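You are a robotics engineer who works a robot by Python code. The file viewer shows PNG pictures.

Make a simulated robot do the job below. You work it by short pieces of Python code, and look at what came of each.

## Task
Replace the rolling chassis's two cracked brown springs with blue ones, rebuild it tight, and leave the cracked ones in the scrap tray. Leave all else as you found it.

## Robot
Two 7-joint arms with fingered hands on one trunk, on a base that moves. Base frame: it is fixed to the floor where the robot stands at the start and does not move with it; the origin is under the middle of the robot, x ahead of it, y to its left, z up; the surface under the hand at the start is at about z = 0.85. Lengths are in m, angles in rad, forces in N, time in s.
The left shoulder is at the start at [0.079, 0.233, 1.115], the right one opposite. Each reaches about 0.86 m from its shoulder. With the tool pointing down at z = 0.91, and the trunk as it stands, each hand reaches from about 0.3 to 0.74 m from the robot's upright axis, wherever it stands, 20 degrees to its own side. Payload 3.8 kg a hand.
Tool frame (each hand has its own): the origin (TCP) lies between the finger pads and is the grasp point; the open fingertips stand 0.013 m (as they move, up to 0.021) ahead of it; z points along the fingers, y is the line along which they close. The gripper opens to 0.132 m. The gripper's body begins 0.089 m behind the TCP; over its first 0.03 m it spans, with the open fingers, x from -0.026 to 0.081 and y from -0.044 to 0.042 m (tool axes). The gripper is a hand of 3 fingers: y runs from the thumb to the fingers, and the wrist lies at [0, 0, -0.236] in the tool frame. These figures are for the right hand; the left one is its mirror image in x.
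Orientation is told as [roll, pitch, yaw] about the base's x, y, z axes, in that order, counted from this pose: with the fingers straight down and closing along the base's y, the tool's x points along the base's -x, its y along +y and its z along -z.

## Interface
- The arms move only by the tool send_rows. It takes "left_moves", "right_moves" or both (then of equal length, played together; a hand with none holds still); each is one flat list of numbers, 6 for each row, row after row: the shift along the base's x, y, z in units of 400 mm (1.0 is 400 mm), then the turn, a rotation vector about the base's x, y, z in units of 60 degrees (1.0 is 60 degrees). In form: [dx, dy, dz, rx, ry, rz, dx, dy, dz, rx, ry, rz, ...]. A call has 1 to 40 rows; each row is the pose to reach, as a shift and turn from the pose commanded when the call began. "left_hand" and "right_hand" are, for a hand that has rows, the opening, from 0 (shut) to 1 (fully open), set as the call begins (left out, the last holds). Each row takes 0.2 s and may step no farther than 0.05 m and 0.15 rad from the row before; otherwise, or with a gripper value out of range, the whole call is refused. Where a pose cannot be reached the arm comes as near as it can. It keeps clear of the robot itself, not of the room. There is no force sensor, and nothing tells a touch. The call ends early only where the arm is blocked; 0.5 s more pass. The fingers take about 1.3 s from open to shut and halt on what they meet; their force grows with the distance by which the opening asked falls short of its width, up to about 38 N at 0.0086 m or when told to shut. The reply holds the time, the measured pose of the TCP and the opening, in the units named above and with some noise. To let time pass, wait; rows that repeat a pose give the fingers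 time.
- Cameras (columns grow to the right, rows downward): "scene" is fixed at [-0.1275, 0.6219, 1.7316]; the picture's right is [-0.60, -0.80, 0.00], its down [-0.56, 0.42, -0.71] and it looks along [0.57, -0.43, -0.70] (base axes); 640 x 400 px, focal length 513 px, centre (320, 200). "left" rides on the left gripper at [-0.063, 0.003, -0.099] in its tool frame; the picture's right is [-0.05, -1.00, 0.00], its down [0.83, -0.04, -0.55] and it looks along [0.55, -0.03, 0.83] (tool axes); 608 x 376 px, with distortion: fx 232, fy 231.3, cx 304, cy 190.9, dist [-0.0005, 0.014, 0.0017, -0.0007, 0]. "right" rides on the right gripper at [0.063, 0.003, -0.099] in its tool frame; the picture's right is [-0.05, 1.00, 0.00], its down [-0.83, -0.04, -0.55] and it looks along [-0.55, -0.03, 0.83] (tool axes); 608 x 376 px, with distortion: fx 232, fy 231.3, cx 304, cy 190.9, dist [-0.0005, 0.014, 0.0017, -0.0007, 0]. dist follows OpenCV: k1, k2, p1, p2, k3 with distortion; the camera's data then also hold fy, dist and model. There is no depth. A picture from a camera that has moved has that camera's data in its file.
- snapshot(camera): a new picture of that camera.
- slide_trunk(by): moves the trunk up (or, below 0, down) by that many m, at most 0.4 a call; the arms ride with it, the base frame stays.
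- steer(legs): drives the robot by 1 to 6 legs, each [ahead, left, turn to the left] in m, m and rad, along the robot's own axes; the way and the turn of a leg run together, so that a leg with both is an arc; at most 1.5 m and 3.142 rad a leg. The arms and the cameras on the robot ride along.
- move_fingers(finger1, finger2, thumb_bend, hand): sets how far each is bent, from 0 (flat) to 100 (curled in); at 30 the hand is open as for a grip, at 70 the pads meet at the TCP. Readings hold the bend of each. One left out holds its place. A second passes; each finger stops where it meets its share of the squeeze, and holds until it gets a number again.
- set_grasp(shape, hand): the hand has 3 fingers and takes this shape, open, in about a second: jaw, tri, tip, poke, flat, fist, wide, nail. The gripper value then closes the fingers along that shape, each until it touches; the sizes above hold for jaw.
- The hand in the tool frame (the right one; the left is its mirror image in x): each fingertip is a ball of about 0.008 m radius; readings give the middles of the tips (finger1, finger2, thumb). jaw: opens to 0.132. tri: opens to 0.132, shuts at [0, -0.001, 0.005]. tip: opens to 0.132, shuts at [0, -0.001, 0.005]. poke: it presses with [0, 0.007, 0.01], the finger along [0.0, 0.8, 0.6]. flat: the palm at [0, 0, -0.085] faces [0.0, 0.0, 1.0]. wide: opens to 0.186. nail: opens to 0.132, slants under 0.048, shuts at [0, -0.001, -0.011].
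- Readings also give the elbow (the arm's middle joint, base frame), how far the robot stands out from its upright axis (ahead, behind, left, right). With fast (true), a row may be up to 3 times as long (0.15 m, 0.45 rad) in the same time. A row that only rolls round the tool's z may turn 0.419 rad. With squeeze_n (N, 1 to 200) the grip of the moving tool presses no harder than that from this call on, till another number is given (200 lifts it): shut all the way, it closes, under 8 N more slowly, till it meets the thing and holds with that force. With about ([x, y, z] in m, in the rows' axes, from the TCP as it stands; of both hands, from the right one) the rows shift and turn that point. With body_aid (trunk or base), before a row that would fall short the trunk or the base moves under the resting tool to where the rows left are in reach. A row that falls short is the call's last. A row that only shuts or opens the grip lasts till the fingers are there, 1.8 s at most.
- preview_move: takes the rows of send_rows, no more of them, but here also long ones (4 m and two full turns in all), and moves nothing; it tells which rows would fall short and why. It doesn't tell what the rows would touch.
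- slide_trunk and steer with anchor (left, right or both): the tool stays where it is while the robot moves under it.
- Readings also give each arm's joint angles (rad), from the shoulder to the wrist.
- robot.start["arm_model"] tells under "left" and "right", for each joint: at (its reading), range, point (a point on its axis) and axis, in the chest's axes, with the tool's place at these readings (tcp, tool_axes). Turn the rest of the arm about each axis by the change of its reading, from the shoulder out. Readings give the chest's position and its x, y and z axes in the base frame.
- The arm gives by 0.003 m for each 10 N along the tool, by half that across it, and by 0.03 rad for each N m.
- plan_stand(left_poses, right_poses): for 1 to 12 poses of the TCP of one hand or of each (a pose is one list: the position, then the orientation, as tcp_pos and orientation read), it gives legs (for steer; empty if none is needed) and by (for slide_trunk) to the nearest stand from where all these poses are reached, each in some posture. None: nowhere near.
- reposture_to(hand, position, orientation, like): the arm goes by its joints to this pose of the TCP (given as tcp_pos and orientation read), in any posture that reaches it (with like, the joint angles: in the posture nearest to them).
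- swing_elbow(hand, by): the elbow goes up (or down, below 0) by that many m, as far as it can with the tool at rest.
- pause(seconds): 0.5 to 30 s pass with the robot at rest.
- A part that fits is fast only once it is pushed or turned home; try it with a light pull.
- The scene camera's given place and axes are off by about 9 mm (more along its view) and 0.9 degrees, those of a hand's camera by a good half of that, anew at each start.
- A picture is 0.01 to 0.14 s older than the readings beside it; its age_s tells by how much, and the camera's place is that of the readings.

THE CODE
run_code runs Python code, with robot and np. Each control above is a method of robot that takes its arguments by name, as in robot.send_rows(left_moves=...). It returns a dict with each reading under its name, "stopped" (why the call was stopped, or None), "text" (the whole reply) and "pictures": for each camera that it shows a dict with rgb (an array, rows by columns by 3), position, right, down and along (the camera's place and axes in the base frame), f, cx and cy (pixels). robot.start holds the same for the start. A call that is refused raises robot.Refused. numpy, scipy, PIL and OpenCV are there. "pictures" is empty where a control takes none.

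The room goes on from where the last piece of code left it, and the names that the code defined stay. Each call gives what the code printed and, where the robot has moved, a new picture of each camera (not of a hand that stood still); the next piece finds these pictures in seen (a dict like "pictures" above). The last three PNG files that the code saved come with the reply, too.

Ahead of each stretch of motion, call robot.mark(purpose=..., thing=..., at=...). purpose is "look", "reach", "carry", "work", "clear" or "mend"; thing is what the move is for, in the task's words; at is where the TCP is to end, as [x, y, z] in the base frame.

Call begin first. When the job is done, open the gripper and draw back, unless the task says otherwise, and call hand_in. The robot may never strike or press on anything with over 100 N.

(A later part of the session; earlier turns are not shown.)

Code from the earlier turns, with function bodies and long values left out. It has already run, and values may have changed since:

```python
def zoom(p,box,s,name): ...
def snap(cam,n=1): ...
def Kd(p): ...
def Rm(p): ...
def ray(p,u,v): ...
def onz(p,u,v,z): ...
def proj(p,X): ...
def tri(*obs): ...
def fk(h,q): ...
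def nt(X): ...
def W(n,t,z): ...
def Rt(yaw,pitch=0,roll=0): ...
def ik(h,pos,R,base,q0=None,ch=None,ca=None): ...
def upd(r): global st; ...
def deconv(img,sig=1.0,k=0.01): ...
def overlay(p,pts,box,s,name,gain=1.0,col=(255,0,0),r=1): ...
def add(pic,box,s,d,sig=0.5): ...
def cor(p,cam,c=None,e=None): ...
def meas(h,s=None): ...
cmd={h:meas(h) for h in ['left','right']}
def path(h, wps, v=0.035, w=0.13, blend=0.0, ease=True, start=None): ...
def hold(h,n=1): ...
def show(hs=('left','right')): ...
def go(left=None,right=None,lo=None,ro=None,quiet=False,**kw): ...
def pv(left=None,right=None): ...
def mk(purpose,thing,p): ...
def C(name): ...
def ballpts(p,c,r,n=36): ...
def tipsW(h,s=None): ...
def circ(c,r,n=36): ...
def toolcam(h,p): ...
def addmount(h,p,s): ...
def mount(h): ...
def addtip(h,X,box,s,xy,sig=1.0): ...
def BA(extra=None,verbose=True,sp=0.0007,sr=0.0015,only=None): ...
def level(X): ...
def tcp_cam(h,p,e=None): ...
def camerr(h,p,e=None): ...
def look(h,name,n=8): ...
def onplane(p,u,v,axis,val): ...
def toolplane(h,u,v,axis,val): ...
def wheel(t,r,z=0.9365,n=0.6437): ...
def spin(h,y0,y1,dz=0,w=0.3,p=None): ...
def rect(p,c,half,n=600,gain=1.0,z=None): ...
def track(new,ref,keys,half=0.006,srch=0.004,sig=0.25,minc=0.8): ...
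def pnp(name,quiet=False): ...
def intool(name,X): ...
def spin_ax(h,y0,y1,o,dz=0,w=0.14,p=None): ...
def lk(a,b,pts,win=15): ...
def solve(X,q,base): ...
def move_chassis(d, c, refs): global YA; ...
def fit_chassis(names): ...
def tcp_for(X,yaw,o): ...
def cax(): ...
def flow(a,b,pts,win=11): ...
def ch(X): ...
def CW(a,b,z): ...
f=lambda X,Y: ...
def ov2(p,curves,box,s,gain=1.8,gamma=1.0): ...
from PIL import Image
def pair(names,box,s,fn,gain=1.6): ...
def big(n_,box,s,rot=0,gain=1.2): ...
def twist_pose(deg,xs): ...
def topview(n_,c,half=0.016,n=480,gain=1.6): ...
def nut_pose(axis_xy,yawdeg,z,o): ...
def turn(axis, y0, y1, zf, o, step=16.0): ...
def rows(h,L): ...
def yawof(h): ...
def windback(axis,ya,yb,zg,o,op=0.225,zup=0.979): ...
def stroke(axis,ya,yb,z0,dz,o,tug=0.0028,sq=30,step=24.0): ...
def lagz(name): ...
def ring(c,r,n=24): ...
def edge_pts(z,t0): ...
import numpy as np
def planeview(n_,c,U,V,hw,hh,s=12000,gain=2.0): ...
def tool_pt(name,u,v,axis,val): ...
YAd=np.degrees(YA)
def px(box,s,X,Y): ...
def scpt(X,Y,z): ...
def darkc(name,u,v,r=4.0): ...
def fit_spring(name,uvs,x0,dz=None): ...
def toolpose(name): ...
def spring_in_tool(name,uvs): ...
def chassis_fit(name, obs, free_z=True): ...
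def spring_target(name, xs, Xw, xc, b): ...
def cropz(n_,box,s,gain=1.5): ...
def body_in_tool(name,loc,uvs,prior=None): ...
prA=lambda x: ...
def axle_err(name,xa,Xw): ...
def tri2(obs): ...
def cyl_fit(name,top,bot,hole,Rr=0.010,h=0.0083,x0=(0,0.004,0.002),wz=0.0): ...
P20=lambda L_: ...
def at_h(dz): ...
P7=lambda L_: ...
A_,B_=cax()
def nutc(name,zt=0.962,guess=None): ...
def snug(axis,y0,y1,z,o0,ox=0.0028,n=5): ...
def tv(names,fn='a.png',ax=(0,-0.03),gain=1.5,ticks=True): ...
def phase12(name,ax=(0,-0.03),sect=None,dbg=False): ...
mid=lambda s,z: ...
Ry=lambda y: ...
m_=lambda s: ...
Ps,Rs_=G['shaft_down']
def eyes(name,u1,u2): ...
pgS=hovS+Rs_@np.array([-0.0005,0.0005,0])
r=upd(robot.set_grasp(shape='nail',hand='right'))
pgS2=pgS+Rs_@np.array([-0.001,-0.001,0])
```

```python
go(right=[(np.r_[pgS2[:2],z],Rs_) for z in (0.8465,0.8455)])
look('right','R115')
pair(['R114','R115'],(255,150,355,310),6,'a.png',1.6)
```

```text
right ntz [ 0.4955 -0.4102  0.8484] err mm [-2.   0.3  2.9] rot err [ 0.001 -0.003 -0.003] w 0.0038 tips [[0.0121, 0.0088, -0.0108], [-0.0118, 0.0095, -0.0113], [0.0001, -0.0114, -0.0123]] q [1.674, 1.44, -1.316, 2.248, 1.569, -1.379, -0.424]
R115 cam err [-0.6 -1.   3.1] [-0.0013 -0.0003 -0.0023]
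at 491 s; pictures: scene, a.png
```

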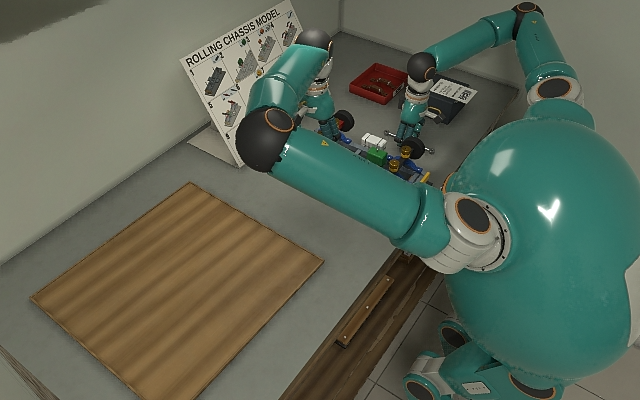

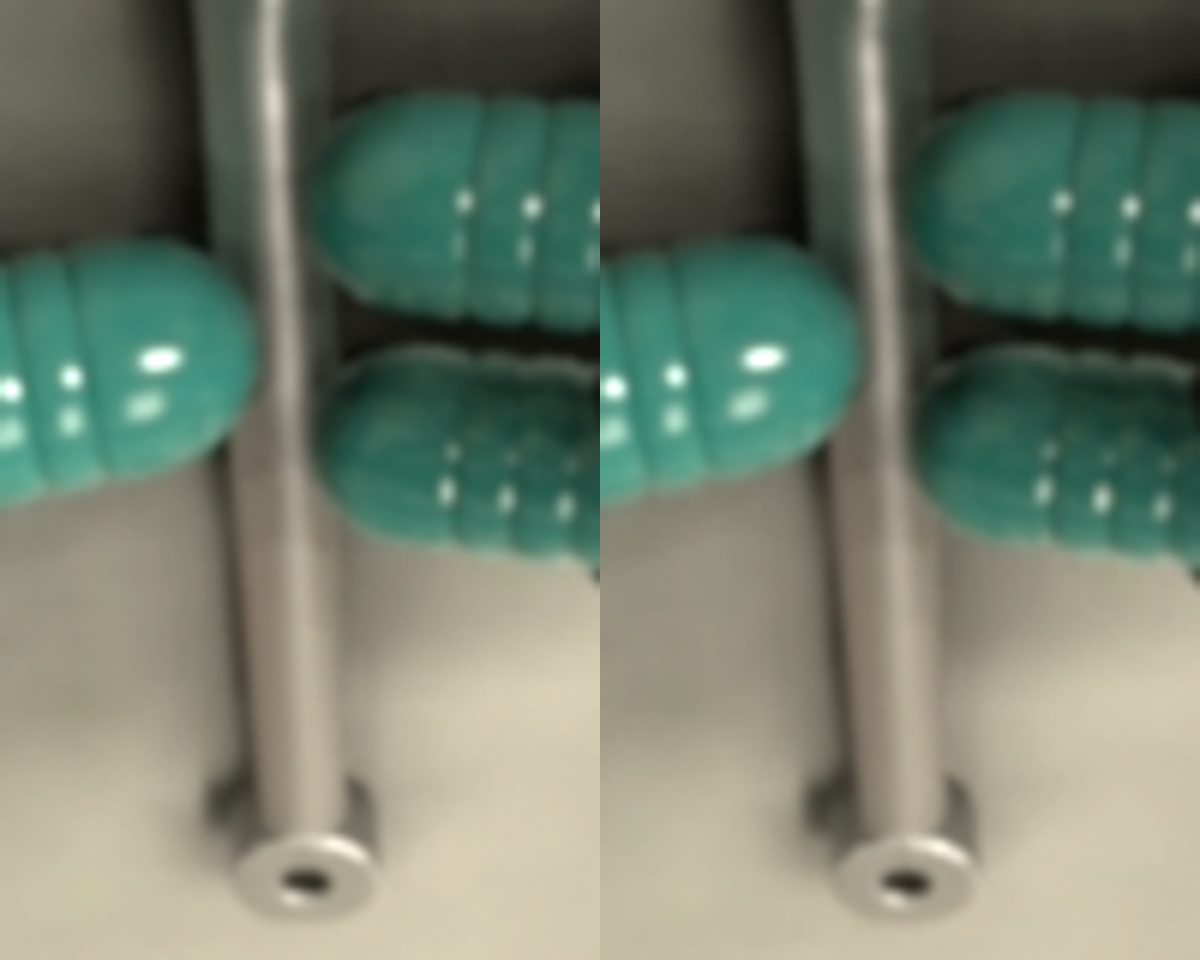

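```python
mk('carry','drive shaft',CW(-0.073,0,0.96))
go(right=[(np.r_[pgS2[:2],z],Rs_) for z in (0.850,0.856,0.864,0.870)])
look('right','R116')
pair(['R115','R116'],(240,0,370,310),4,'a.png',1.4)
```

```text
right ntz [ 0.4961 -0.4085  0.87  ] err mm [-1.4  2.   0. ] rot err [ 0.001 -0.001 -0.003] w 0.0035 tips [[0.0121, 0.0088, -0.0108], [-0.0118, 0.0095, -0.0113], [0.0, -0.0114, -0.0125]] q [1.71, 1.456, -1.283, 2.251, 1.625, -1.419, -0.429]
R116 cam err [-1.6  0.5  0.7] [-0.0024  0.0022 -0.0042]
at 492 s; pictures: scene, right, a.png
```

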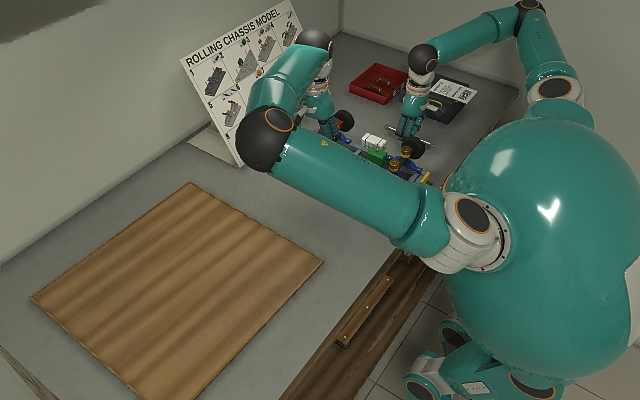

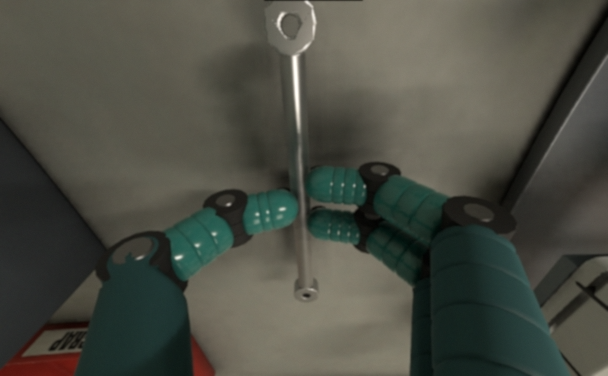

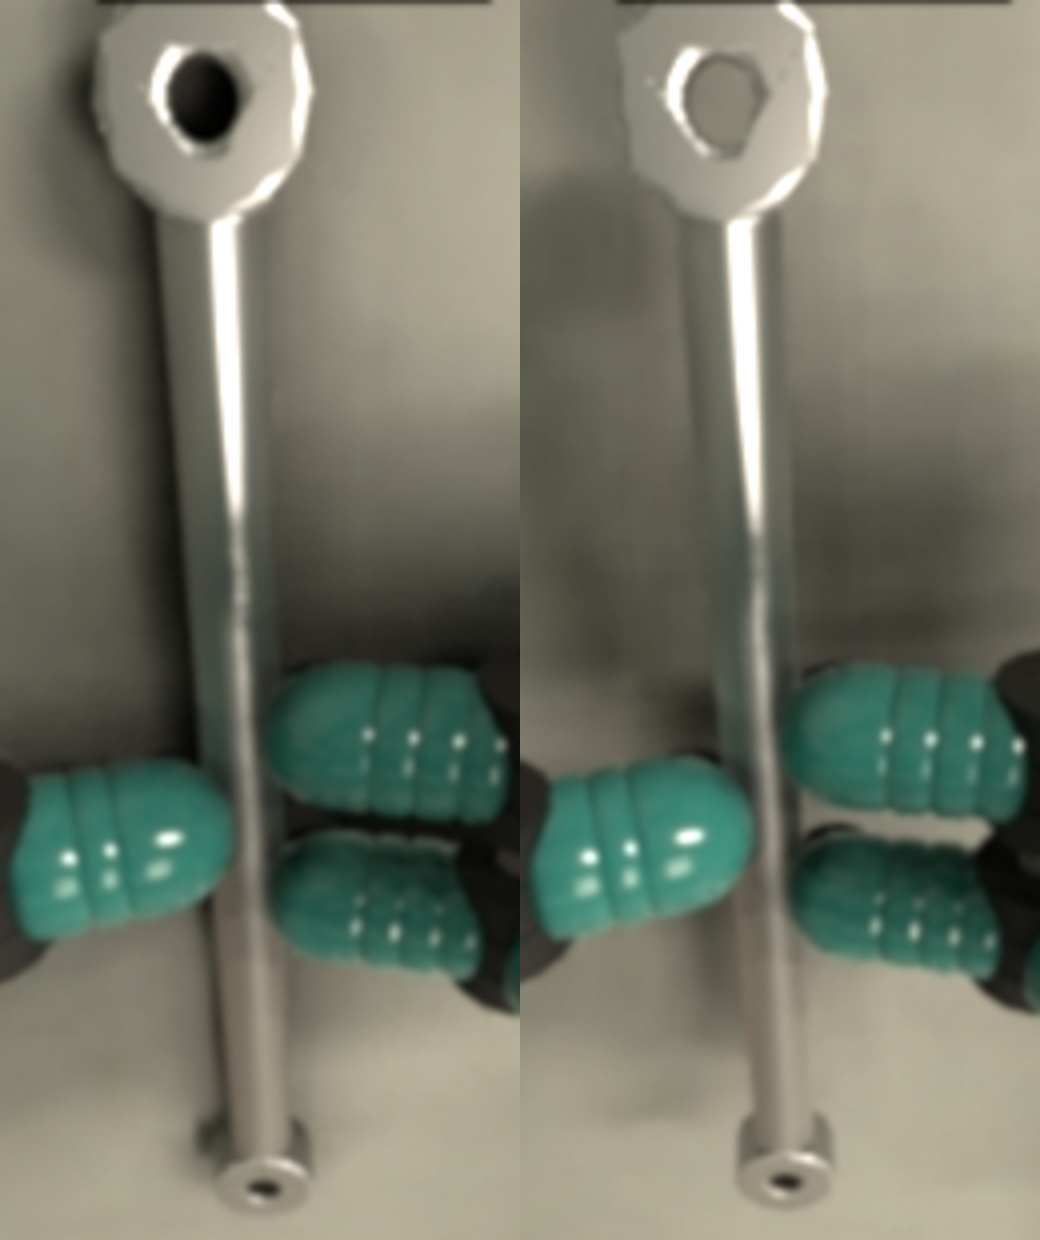

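```python
Ea,Eb=eyes('R115',px((240,0),4,204,97),px((240,0),4,264,1187))
ea,eb=intool('R115',Ea),intool('R115',Eb)
Ea2,Eb2=eyes('R116',px((240,0),4,723-520,100),px((240,0),4,786-520,1181))
def shaft_pose(z,da=0,db=0,dy=0):
    d=eb-ea; yaw_in=np.arctan2(d[1],-d[0])   # shaft direction seen in the tool, about base z
    R=Rt(np.radians(YAd+dy)-yaw_in); mid_=0.5*(ea+eb)
    P=CW(-0.07+da,db,0)-R@np.array([mid_[0],mid_[1],0]); P[2]=z; return P,R
Ph,Rh=shaft_pose(0.9605); print(Ph,[ch(Ph+Rh@e) for e in (ea,eb)])
p0=cmd['right'][0]
Rr=path('right',[(np.r_[p0[:2],0.90],Rs_,0.012),(np.r_[(p0*0.9+Ph*0.1)[:2],0.985],Rs_,0.022),(np.r_[Ph[:2],0.985],Rh,0.022),(Ph,Rh,0.008)],blend=0.8)
for P_,R_ in Rr: print(np.round(ch(P_),3),end=' ')
pv(None,Rr)
```

```text
R115 z 0.8608 tool [ 0.0677 -0.001  -0.0122] [-0.0723 -0.0022 -0.0122] dir 16.97
R116 z 0.8817 tool [ 0.0676 -0.0012 -0.0108] [-0.0724 -0.0019 -0.0111] dir 17.05
[ 0.6041 -0.0481  0.9605] [array([-0.14  ,  0.    ,  0.9727]), array([-0.    ,  0.    ,  0.9727])]
[-0.144 -0.184  0.874] [-0.144 -0.184  0.883] [-0.144 -0.184  0.895] [-0.143 -0.181  0.911] [-0.142 -0.177  0.931] [-0.14  -0.173  0.952] [-0.138 -0.166  0.97 ] [-0.133 -0.155  0.982] [-0.126 -0.137  0.985] [-0.118 -0.117  0.985] [-0.111 -0.097  0.985] [-0.103 -0.077  0.985] [-0.095 -0.057  0.985] [-0.087 -0.037  0.985] [-0.08  -0.018  0.985] [-0.074 -0.004  0.982] [-0.073  0.001  0.976] [-0.072  0.002  0.969] [-0.072  0.002  0.963] [-0.072  0.002  0.96 ] 20 every row is in reach
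right fingertips at the last pose, as now bent (base frame): [[0.589, -0.044, 0.972], [0.612, -0.036, 0.972], [0.607, -0.059, 0.973]]
at 492 s; pictures: scene
```

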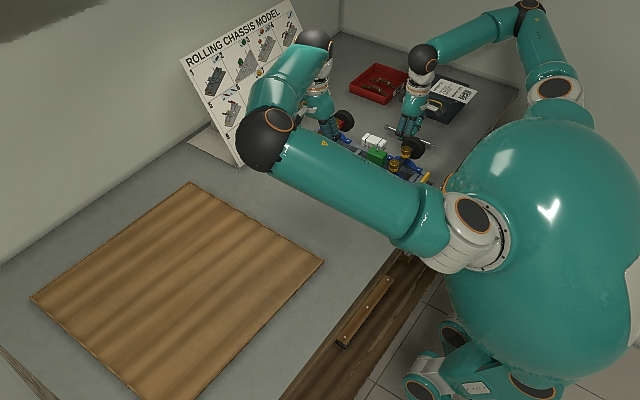

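```python
go(right=Rr)
look('right','R117'); look('left','L183')
im=Image.new('RGB',(1400,900))
im.paste(cropz('R117',(255,0,335,70),8,1.1),(0,0)); im.paste(cropz('R117',(225,215,385,325),6,1.4),(440,240)); im.save('a.png')
```

```text
right ntz [ 0.5634 -0.2217  0.9593] err mm [-0.3  0.9 -1.2] rot err [ 0.003 -0.005  0.   ] w 0.0034 tips [[0.0121, 0.0088, -0.0108], [-0.0118, 0.0095, -0.0113], [0.0, -0.0118, -0.0116]] q [2.07, 0.867, -1.264, 1.81, 1.784, -1.623, -0.248]
R117 cam err [ 1.2 -0.7 -0.4] [ 0.0013 -0.0027 -0.0004]
L183 cam err [-0.6 -1.5  0.2] [ 0.0014 -0.0001  0.0011]
at 497 s; pictures: scene, right, a.png
```

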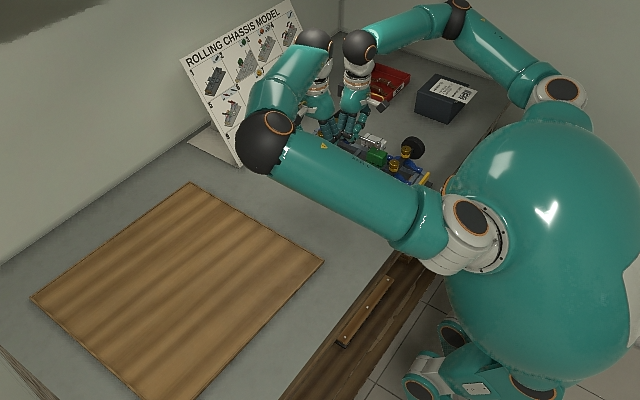

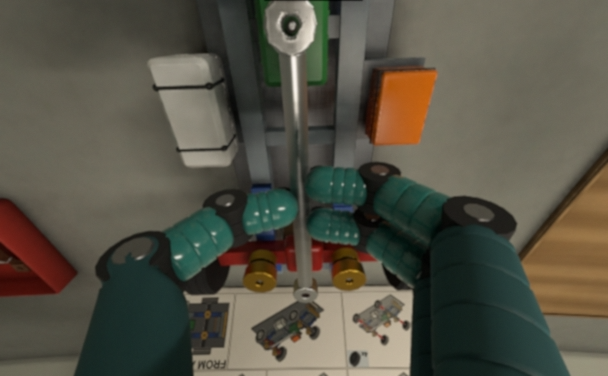

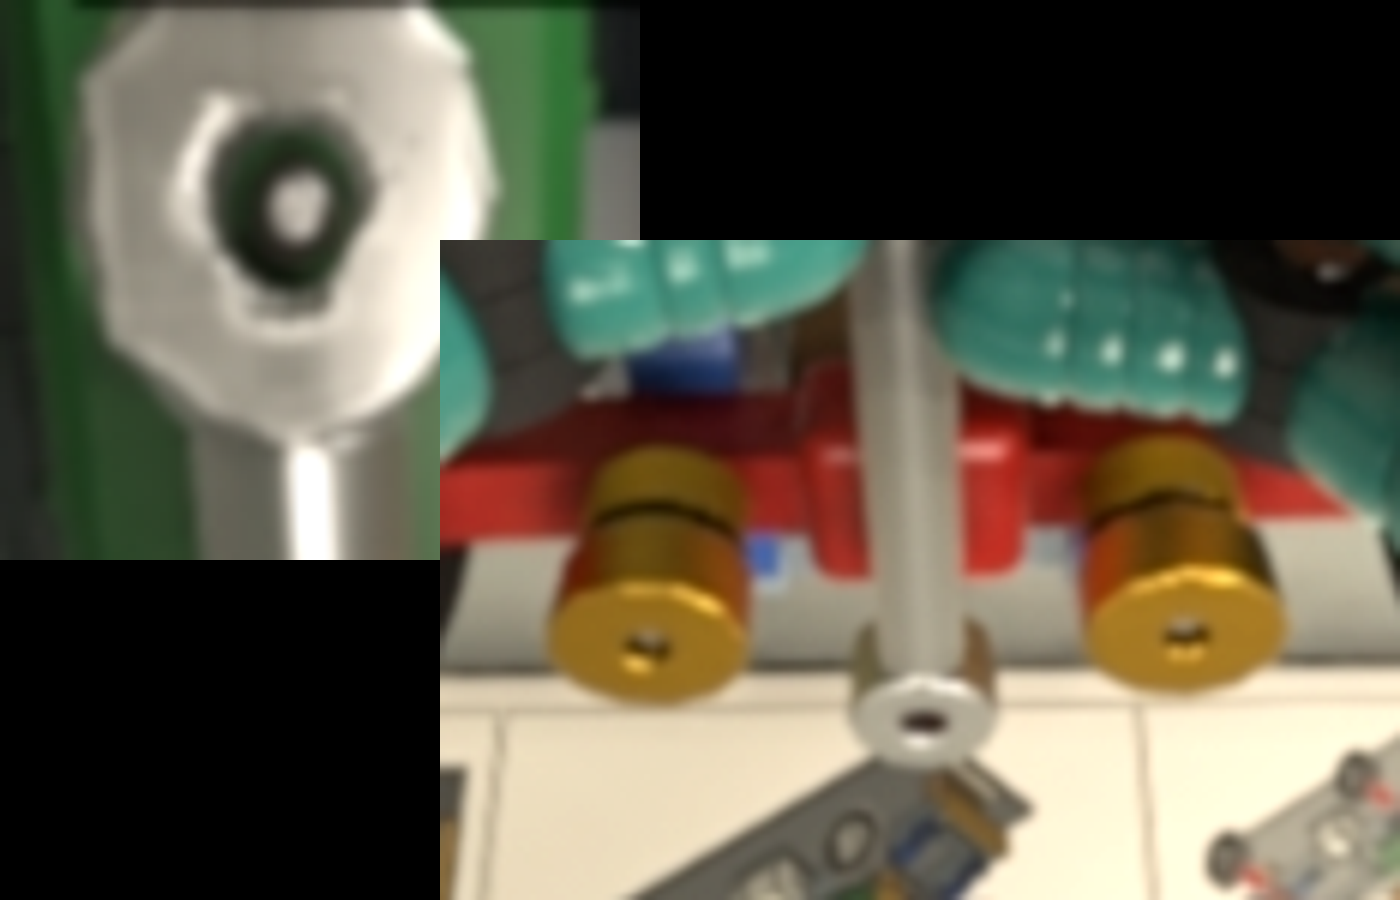

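```python
Ea3,Eb3=eyes('R117',px((255,0),8,288,200),px((225,215),6,923-440,722-240))
obs=[((-0.14,0,0.9545),px((255,0),8,298,205)),((0,-0.03,0.9625),px((225,215),6,646-440,648-240)),((0,0.03,0.9625),px((225,215),6,1186-440,635-240))]
x_,res_,Xw_=chassis_fit('R117',obs); print(np.round(x_,4),res_)
p1,p2=intool('R117',Xw_((-0.14,0,0.9545))),intool('R117',Xw_((0,0,0.9545))); print('pins in tool',p1,p2)
print('eyes',intool('R117',Ea3),intool('R117',Eb3))
print('base offsets',ch(Ea3)-ch(Xw_((-0.14,0,0.9545))),ch(Eb3)-ch(Xw_((0,0,0.9545))))
cropz('L183',(215,215,385,325),8,1.7).save('a.png')
```

```text
R117 z 0.9714 tool [ 0.0676 -0.001  -0.0115] [-0.0724 -0.0025 -0.0111] dir 18.72
[ 0.001  -0.0019 -0.0005 -0.0057] [-0.01 -0.02  0.11 -0.05 -0.09  0.09]
pins in tool [ 0.0679 -0.0014  0.0059] [-0.0721 -0.0033  0.0063]
eyes [ 0.0676 -0.001  -0.0115] [-0.0724 -0.0025 -0.0111]
base offsets [0.0003 0.0003 0.0174] [0.0003 0.0008 0.0174]
at 497 s; pictures: a.png
```

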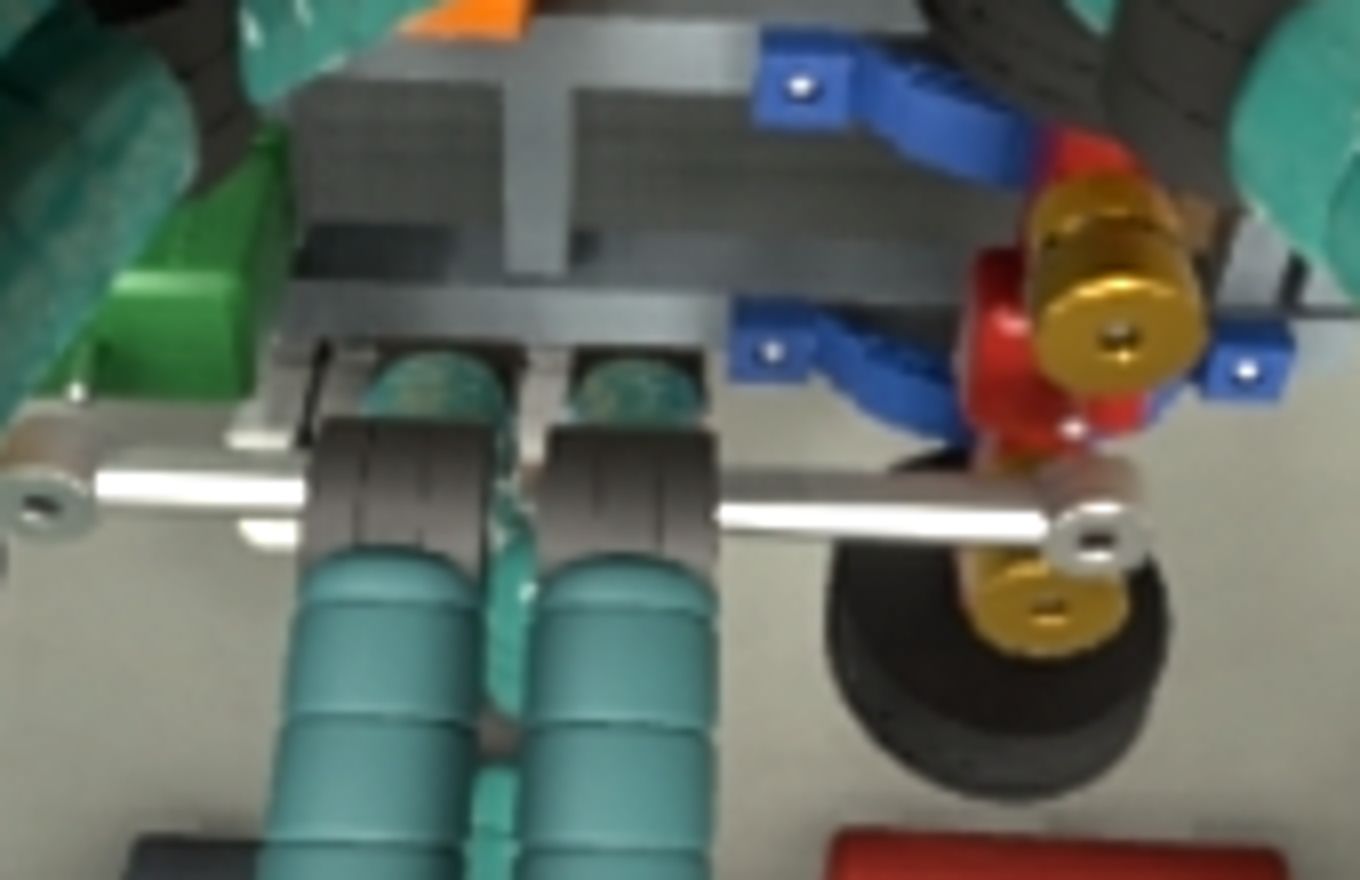

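```python
bx=(205,30,405,210); cropz('L167',bx,6,1.3).save('a.png')
```

```text
at 497 s; pictures: a.png
```

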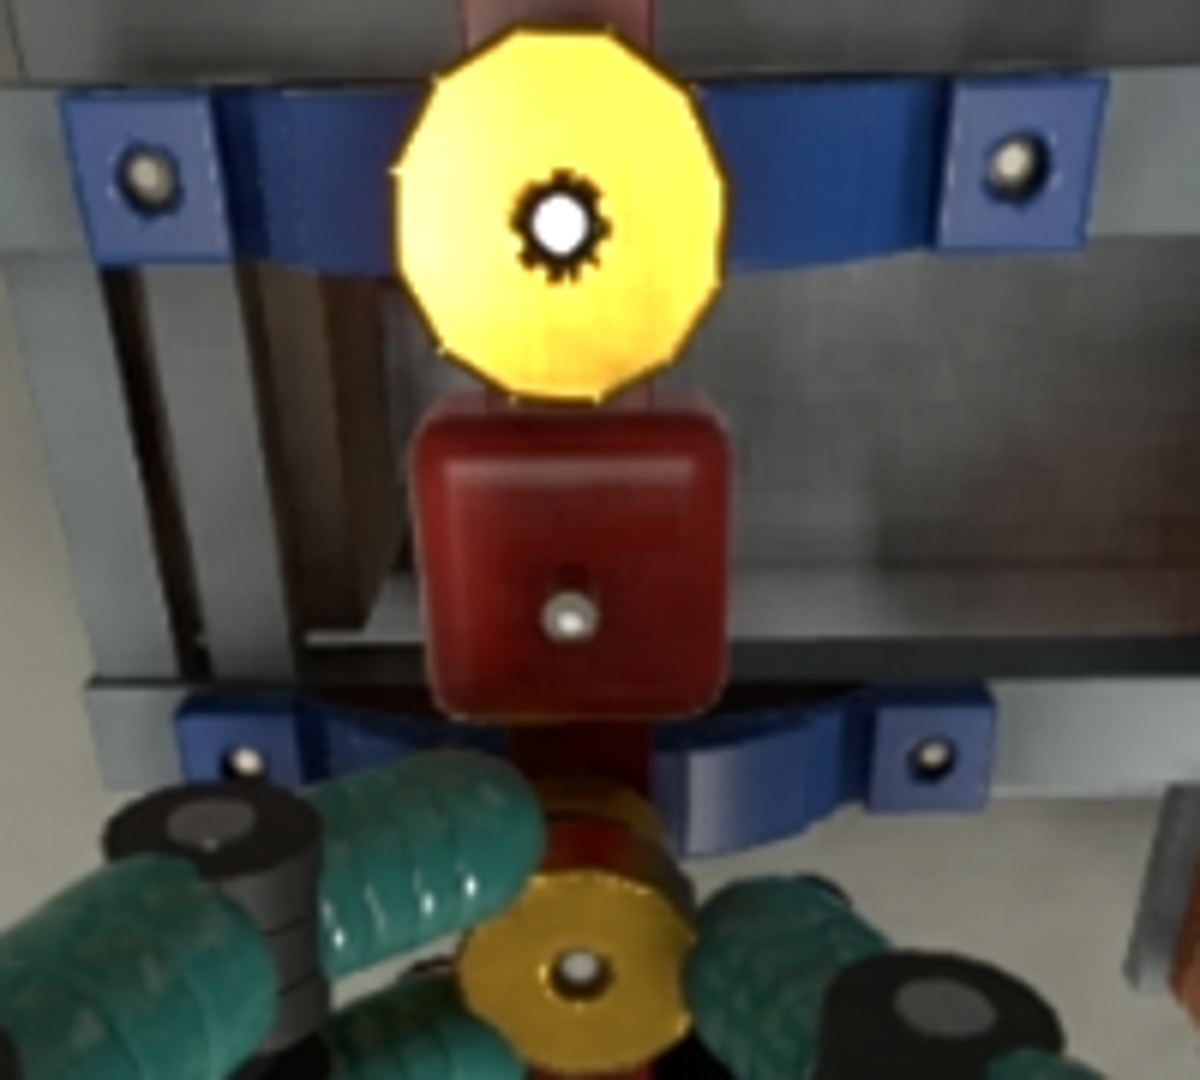

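```python
obs=[((0.04,-0.03,0.9183),px(bx,6,149,177)),((-0.04,-0.03,0.9183),px(bx,6,1015,162)),((0.04,0.03,0.9183),px(bx,6,245,760)),((-0.04,0.03,0.9183),px(bx,6,930,755)),((0,-0.03,0.9615),px(bx,6,560,224)),((0,0.03,0.9615),px(bx,6,579,967))]
xq,rq,Xq=chassis_fit('L167',obs); dp=ch(onz(C('L167'),*px(bx,6,569,617),0.954+xq[2]))-ch(Xq((0,0,0.954))); print(np.round(xq,4),rq,'diff pin offset',dp)
# correction: near eye (-0.3,-0.3) mm, far eye (-0.3,-0.8)+dp
n_b,f_b=-0.0003,-0.0008+float(np.clip(dp[1],-0.001,0.001))
Ph2,Rh2=shaft_pose(0.9605,da=-0.0003,db=0.5*(n_b+f_b),dy=np.degrees((f_b-n_b)/0.14))
mk('carry','drive shaft',np.r_[Ph2[:2],0.9435])
go(right=[(np.r_[Ph2[:2],z],Rh2) for z in (0.959,0.957,0.955,0.953,0.951,0.9495)])
look('right','R118'); look('left','L184')
im=Image.new('RGB',(1400,900))
im.paste(cropz('R118',(255,0,335,70),6,1.1),(0,0)); im.paste(cropz('R118',(255,235,355,325),5,1.4),(0,430)); im.paste(cropz('L184',(210,235,385,310),5,1.7),(510,200)); im.save('a.png')
```

```text
[ 0.0009 -0.0006 -0.0006 -0.0051] [-0.34 -0.44 -0.37  0.21  0.39  0.09  0.45  0.35  0.05  0.1  -0.02 -0.24] diff pin offset [ 0.0004 -0.0001  0.    ]
right ntz [ 0.5625 -0.2225  0.9499] err mm [-0.8  0.7  0.4] rot err [ 0.001 -0.005 -0.004] w 0.0034 tips [[0.0121, 0.0088, -0.0108], [-0.0118, 0.0095, -0.0113], [0.0, -0.0118, -0.0116]] q [2.054, 0.869, -1.286, 1.822, 1.768, -1.595, -0.237]
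R118 cam err [0.3 0.4 1.2] [ 0.0009 -0.002  -0.0055]
L184 cam err [-0.6 -1.4  0.2] [ 0.0014 -0.0001  0.0011]
at 498 s; pictures: scene, right, a.png
```

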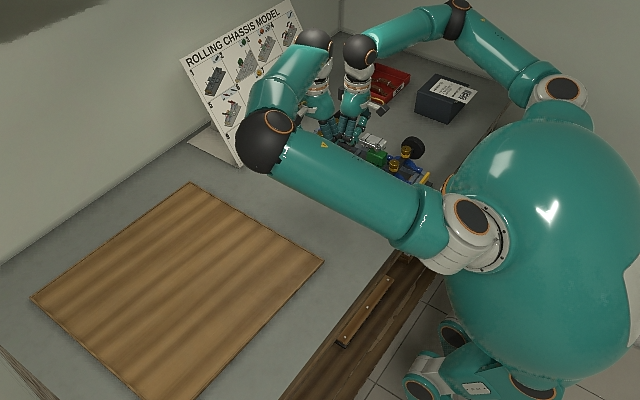

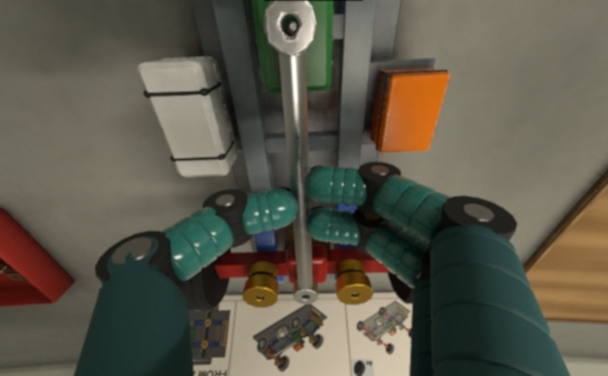

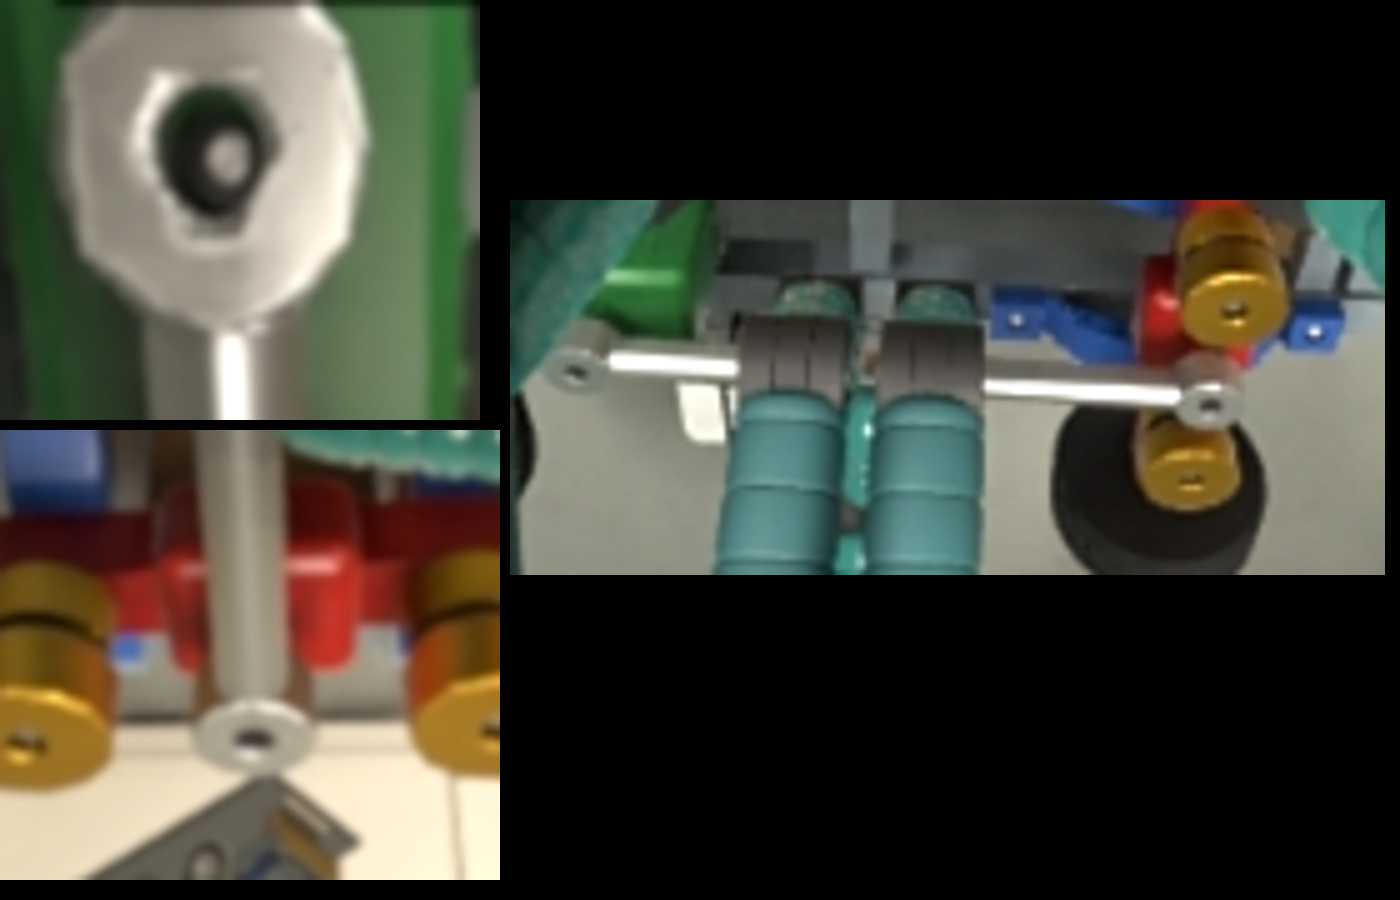

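```python
Ph3=Ph2+0.0007*B_
go(right=[(np.r_[Ph3[:2],z],Rh2) for z in (0.9485,0.9465,0.9445,0.943,0.942)])
look('right','R119'); look('left','L185')
im=Image.new('RGB',(1400,900))
im.paste(cropz('R119',(255,0,335,70),6,1.1),(0,0)); im.paste(cropz('R119',(255,235,355,325),5,1.4),(0,430)); im.paste(cropz('L185',(210,235,385,310),5,1.7),(510,0)); im.paste(cropz('R4',(240,235,380,310),6,1.4),(510,430)); im.save('a.png')
```

```text
right ntz [ 0.5621 -0.2229  0.9435] err mm [-1.3 -0.4  1.5] rot err [ 0.001 -0.005 -0.004] w 0.0034 tips [[0.012, 0.0086, -0.0116], [-0.0123, 0.0073, -0.0107], [0.0, -0.0118, -0.0116]] q [2.042, 0.864, -1.292, 1.826, 1.754, -1.585, -0.234]
R119 cam err [ 0.1 -1.2  1.9] [ 0.0009 -0.0018 -0.0035]
L185 cam err [-0.6 -1.4  0.3] [ 0.0013 -0.0003  0.0013]
at 499 s; pictures: scene, right, a.png
```

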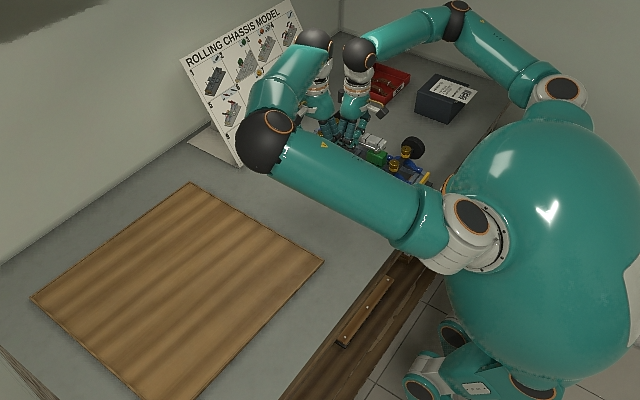

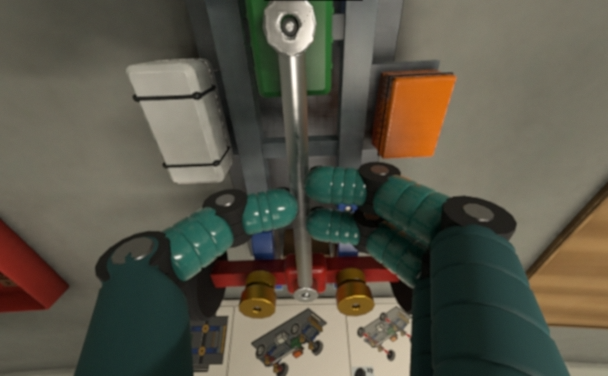

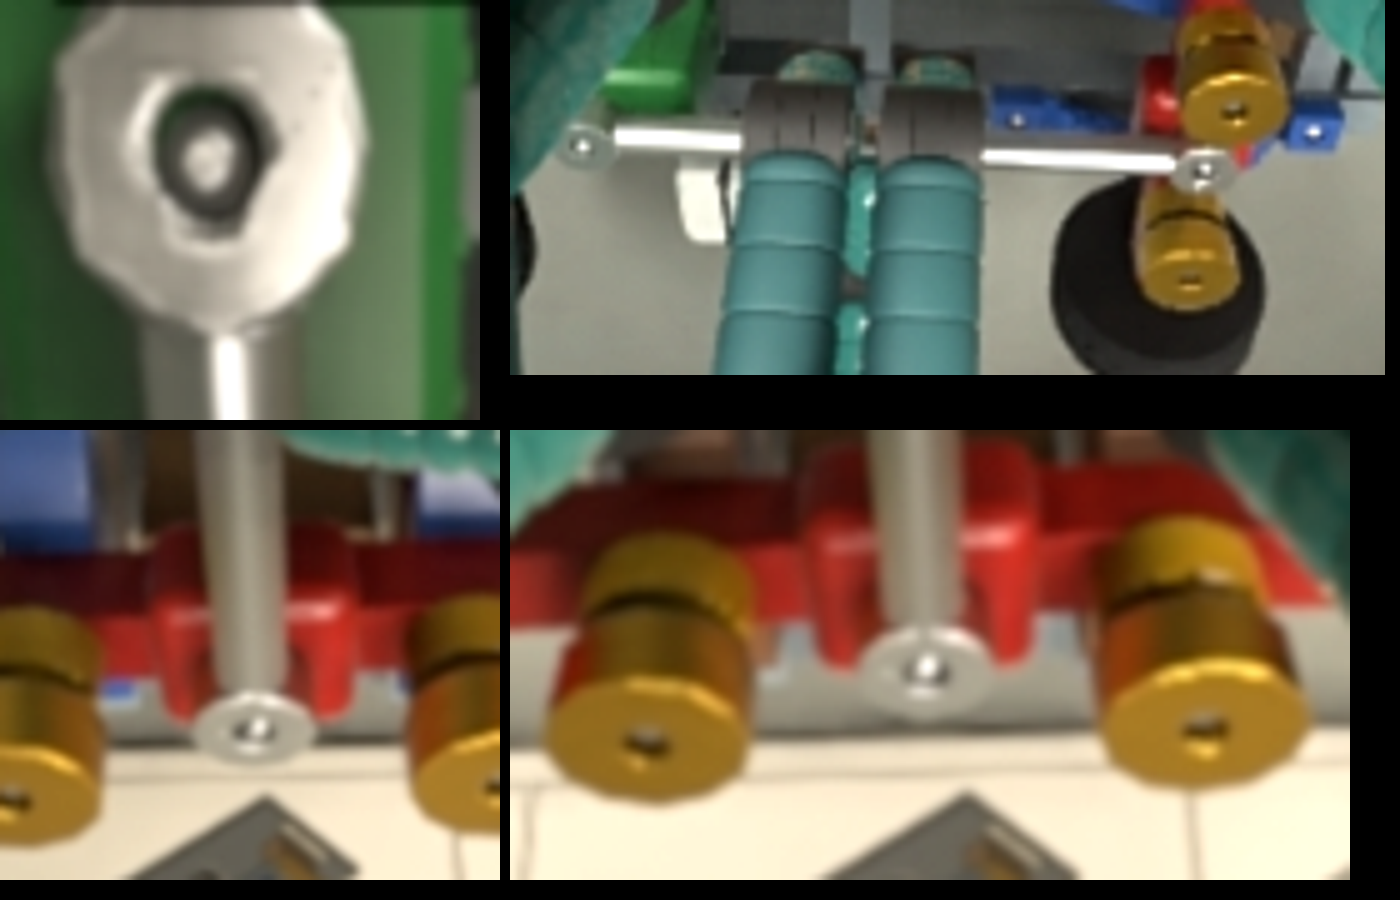

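```python
mk('clear','drive shaft',np.r_[Ph3[:2],1.03])
go(right=[(np.r_[Ph3[:2],0.9428],Rh2)]*3,ro=0.22,squeeze_n=200)
go(right=path('right',[(np.r_[Ph3[:2],0.96],Rh2,0.008),(np.r_[Ph3[:2],1.03],Rh2,0.025)],blend=0.6))
look('right','R120'); look('left','L186')
cropz('R120',(215,0,395,260),4,1.3).save('a.png'); cropz('L186',(205,200,405,376),6,1.7).save('b.png')
```

```text
right ntz [ 0.562  -0.2229  0.9435] err mm [-1.4 -0.4  0.7] rot err [ 0.001 -0.005 -0.004] w 0.0272 tips [[0.0117, 0.0219, -0.0103], [-0.012, 0.0217, -0.0112], [0.0005, -0.0242, -0.012]] q [2.042, 0.864, -1.292, 1.826, 1.754, -1.587, -0.234]
right ntz [ 0.5607 -0.2223  1.0309] err mm [-2.7  0.1  0.9] rot err [ 0.003 -0.005 -0.004] w 0.0272 tips [[0.0117, 0.0219, -0.0103], [-0.012, 0.0217, -0.0112], [0.0005, -0.0242, -0.012]] q [2.171, 0.871, -1.213, 1.73, 1.888, -1.721, -0.267]
R120 cam err [-1.1  0.5 -0.5] [ 0.0011 -0.0013 -0.0043]
L186 cam err [-0.6 -1.4 -0.3] [0.0017 0.0007 0.001 ]
at 503 s; pictures: scene, right, a.png, b.png
```

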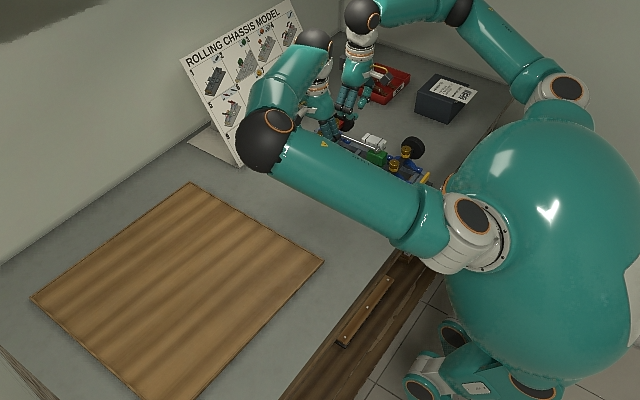

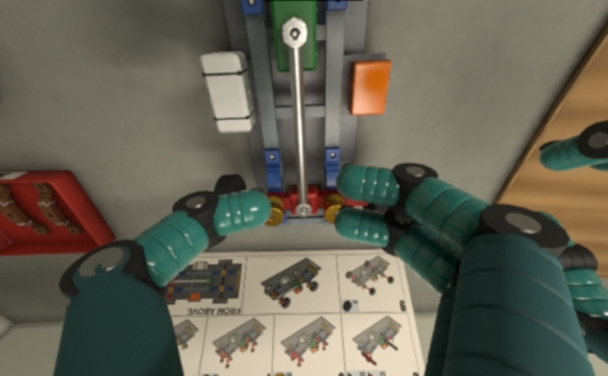

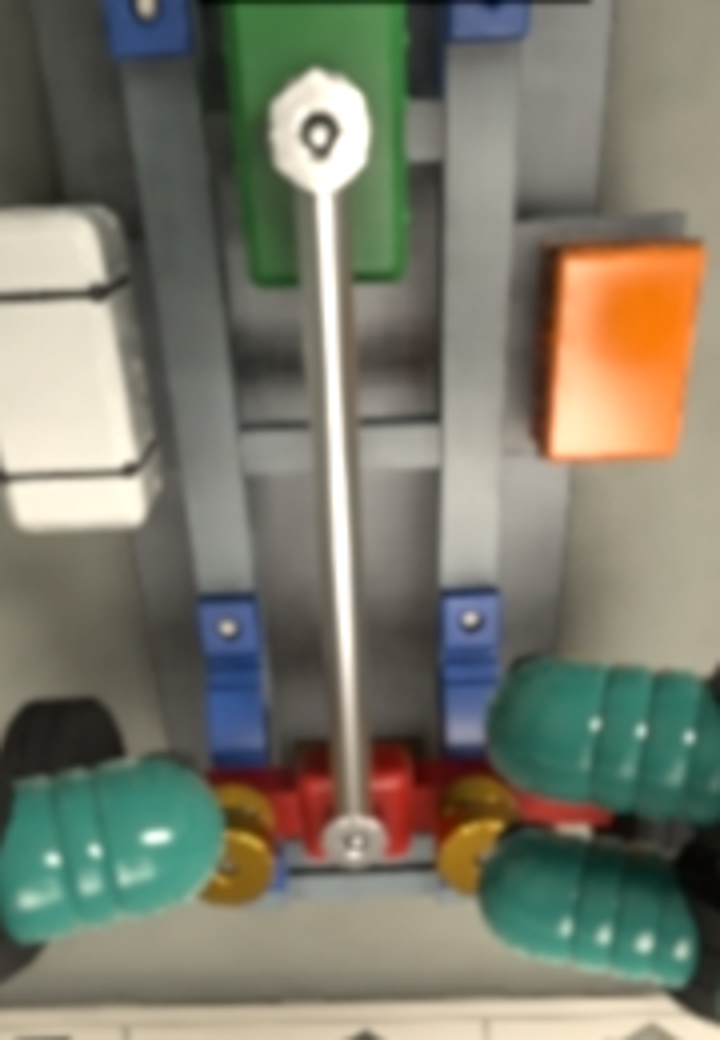

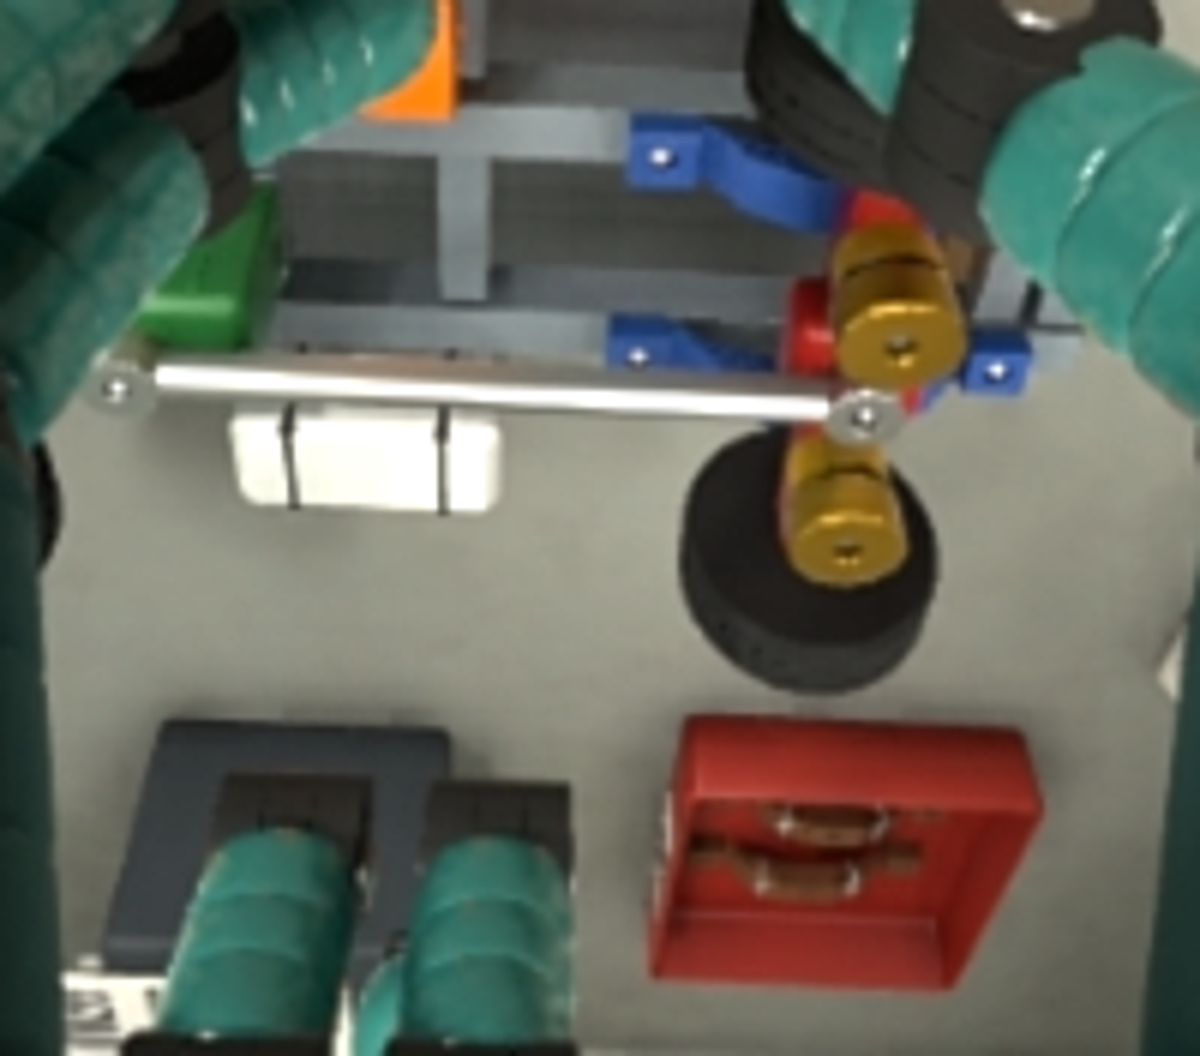

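```python
eL=W(0.53,0.10,1.06); eR=W(0.50,-0.42,1.07)
Ll=path('left',[(eL,Ry(80),0.03)],blend=0.6); Rr=path('right',[(eR,Ry(10),0.03)],blend=0.6)
pv(Ll,Rr)
mk('clear','rolling chassis',eR)
go(left=Ll,right=Rr,lo=0.8,ro=0.8)
s0=robot.start['pictures']['scene']['rgb']; s1=snap('scene',6)['rgb']
im=Image.new('RGB',(1280,1600))
for k,a in enumerate((s0,s1)): im.paste(Image.fromarray(np.clip(np.asarray(a,float)*1.3,0,255).astype(np.uint8)).resize((1280,800),Image.BICUBIC),(0,800*k))
im.save('a.png')
```

```text
9 every row is in reach
left fingertips at the last pose, as now bent (base frame): [[0.458, 0.266, 1.055], [0.453, 0.243, 1.054], [0.502, 0.246, 1.056]]
right fingertips at the last pose, as now bent (base frame): [[0.585, -0.236, 1.081], [0.608, -0.232, 1.081], [0.604, -0.279, 1.082]]
left ntz [0.5307 0.1012 1.0598] err mm [ 0.7  1.2 -0.2] rot err [ 0.003 -0.    -0.003] w 0.1044 tips [[-0.0118, 0.0617, 0.0048], [0.012, 0.0614, 0.0052], [-0.0003, -0.0617, 0.0039]] q [2.346, 1.606, -1.47, 2.026, -1.094, 1.719, 0.522]
right ntz [ 0.4997 -0.4195  1.0682] err mm [-0.3  0.5 -1.8] rot err [ 0.006 -0.001  0.004] w 0.1035 tips [[0.0114, 0.0616, 0.0049], [-0.012, 0.0614, 0.0056], [0.0004, -0.0607, 0.0039]] q [2.082, 1.499, -1.08, 2.037, 2.046, -1.826, -0.394]
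at 505 s; pictures: scene, right, left, a.png
```

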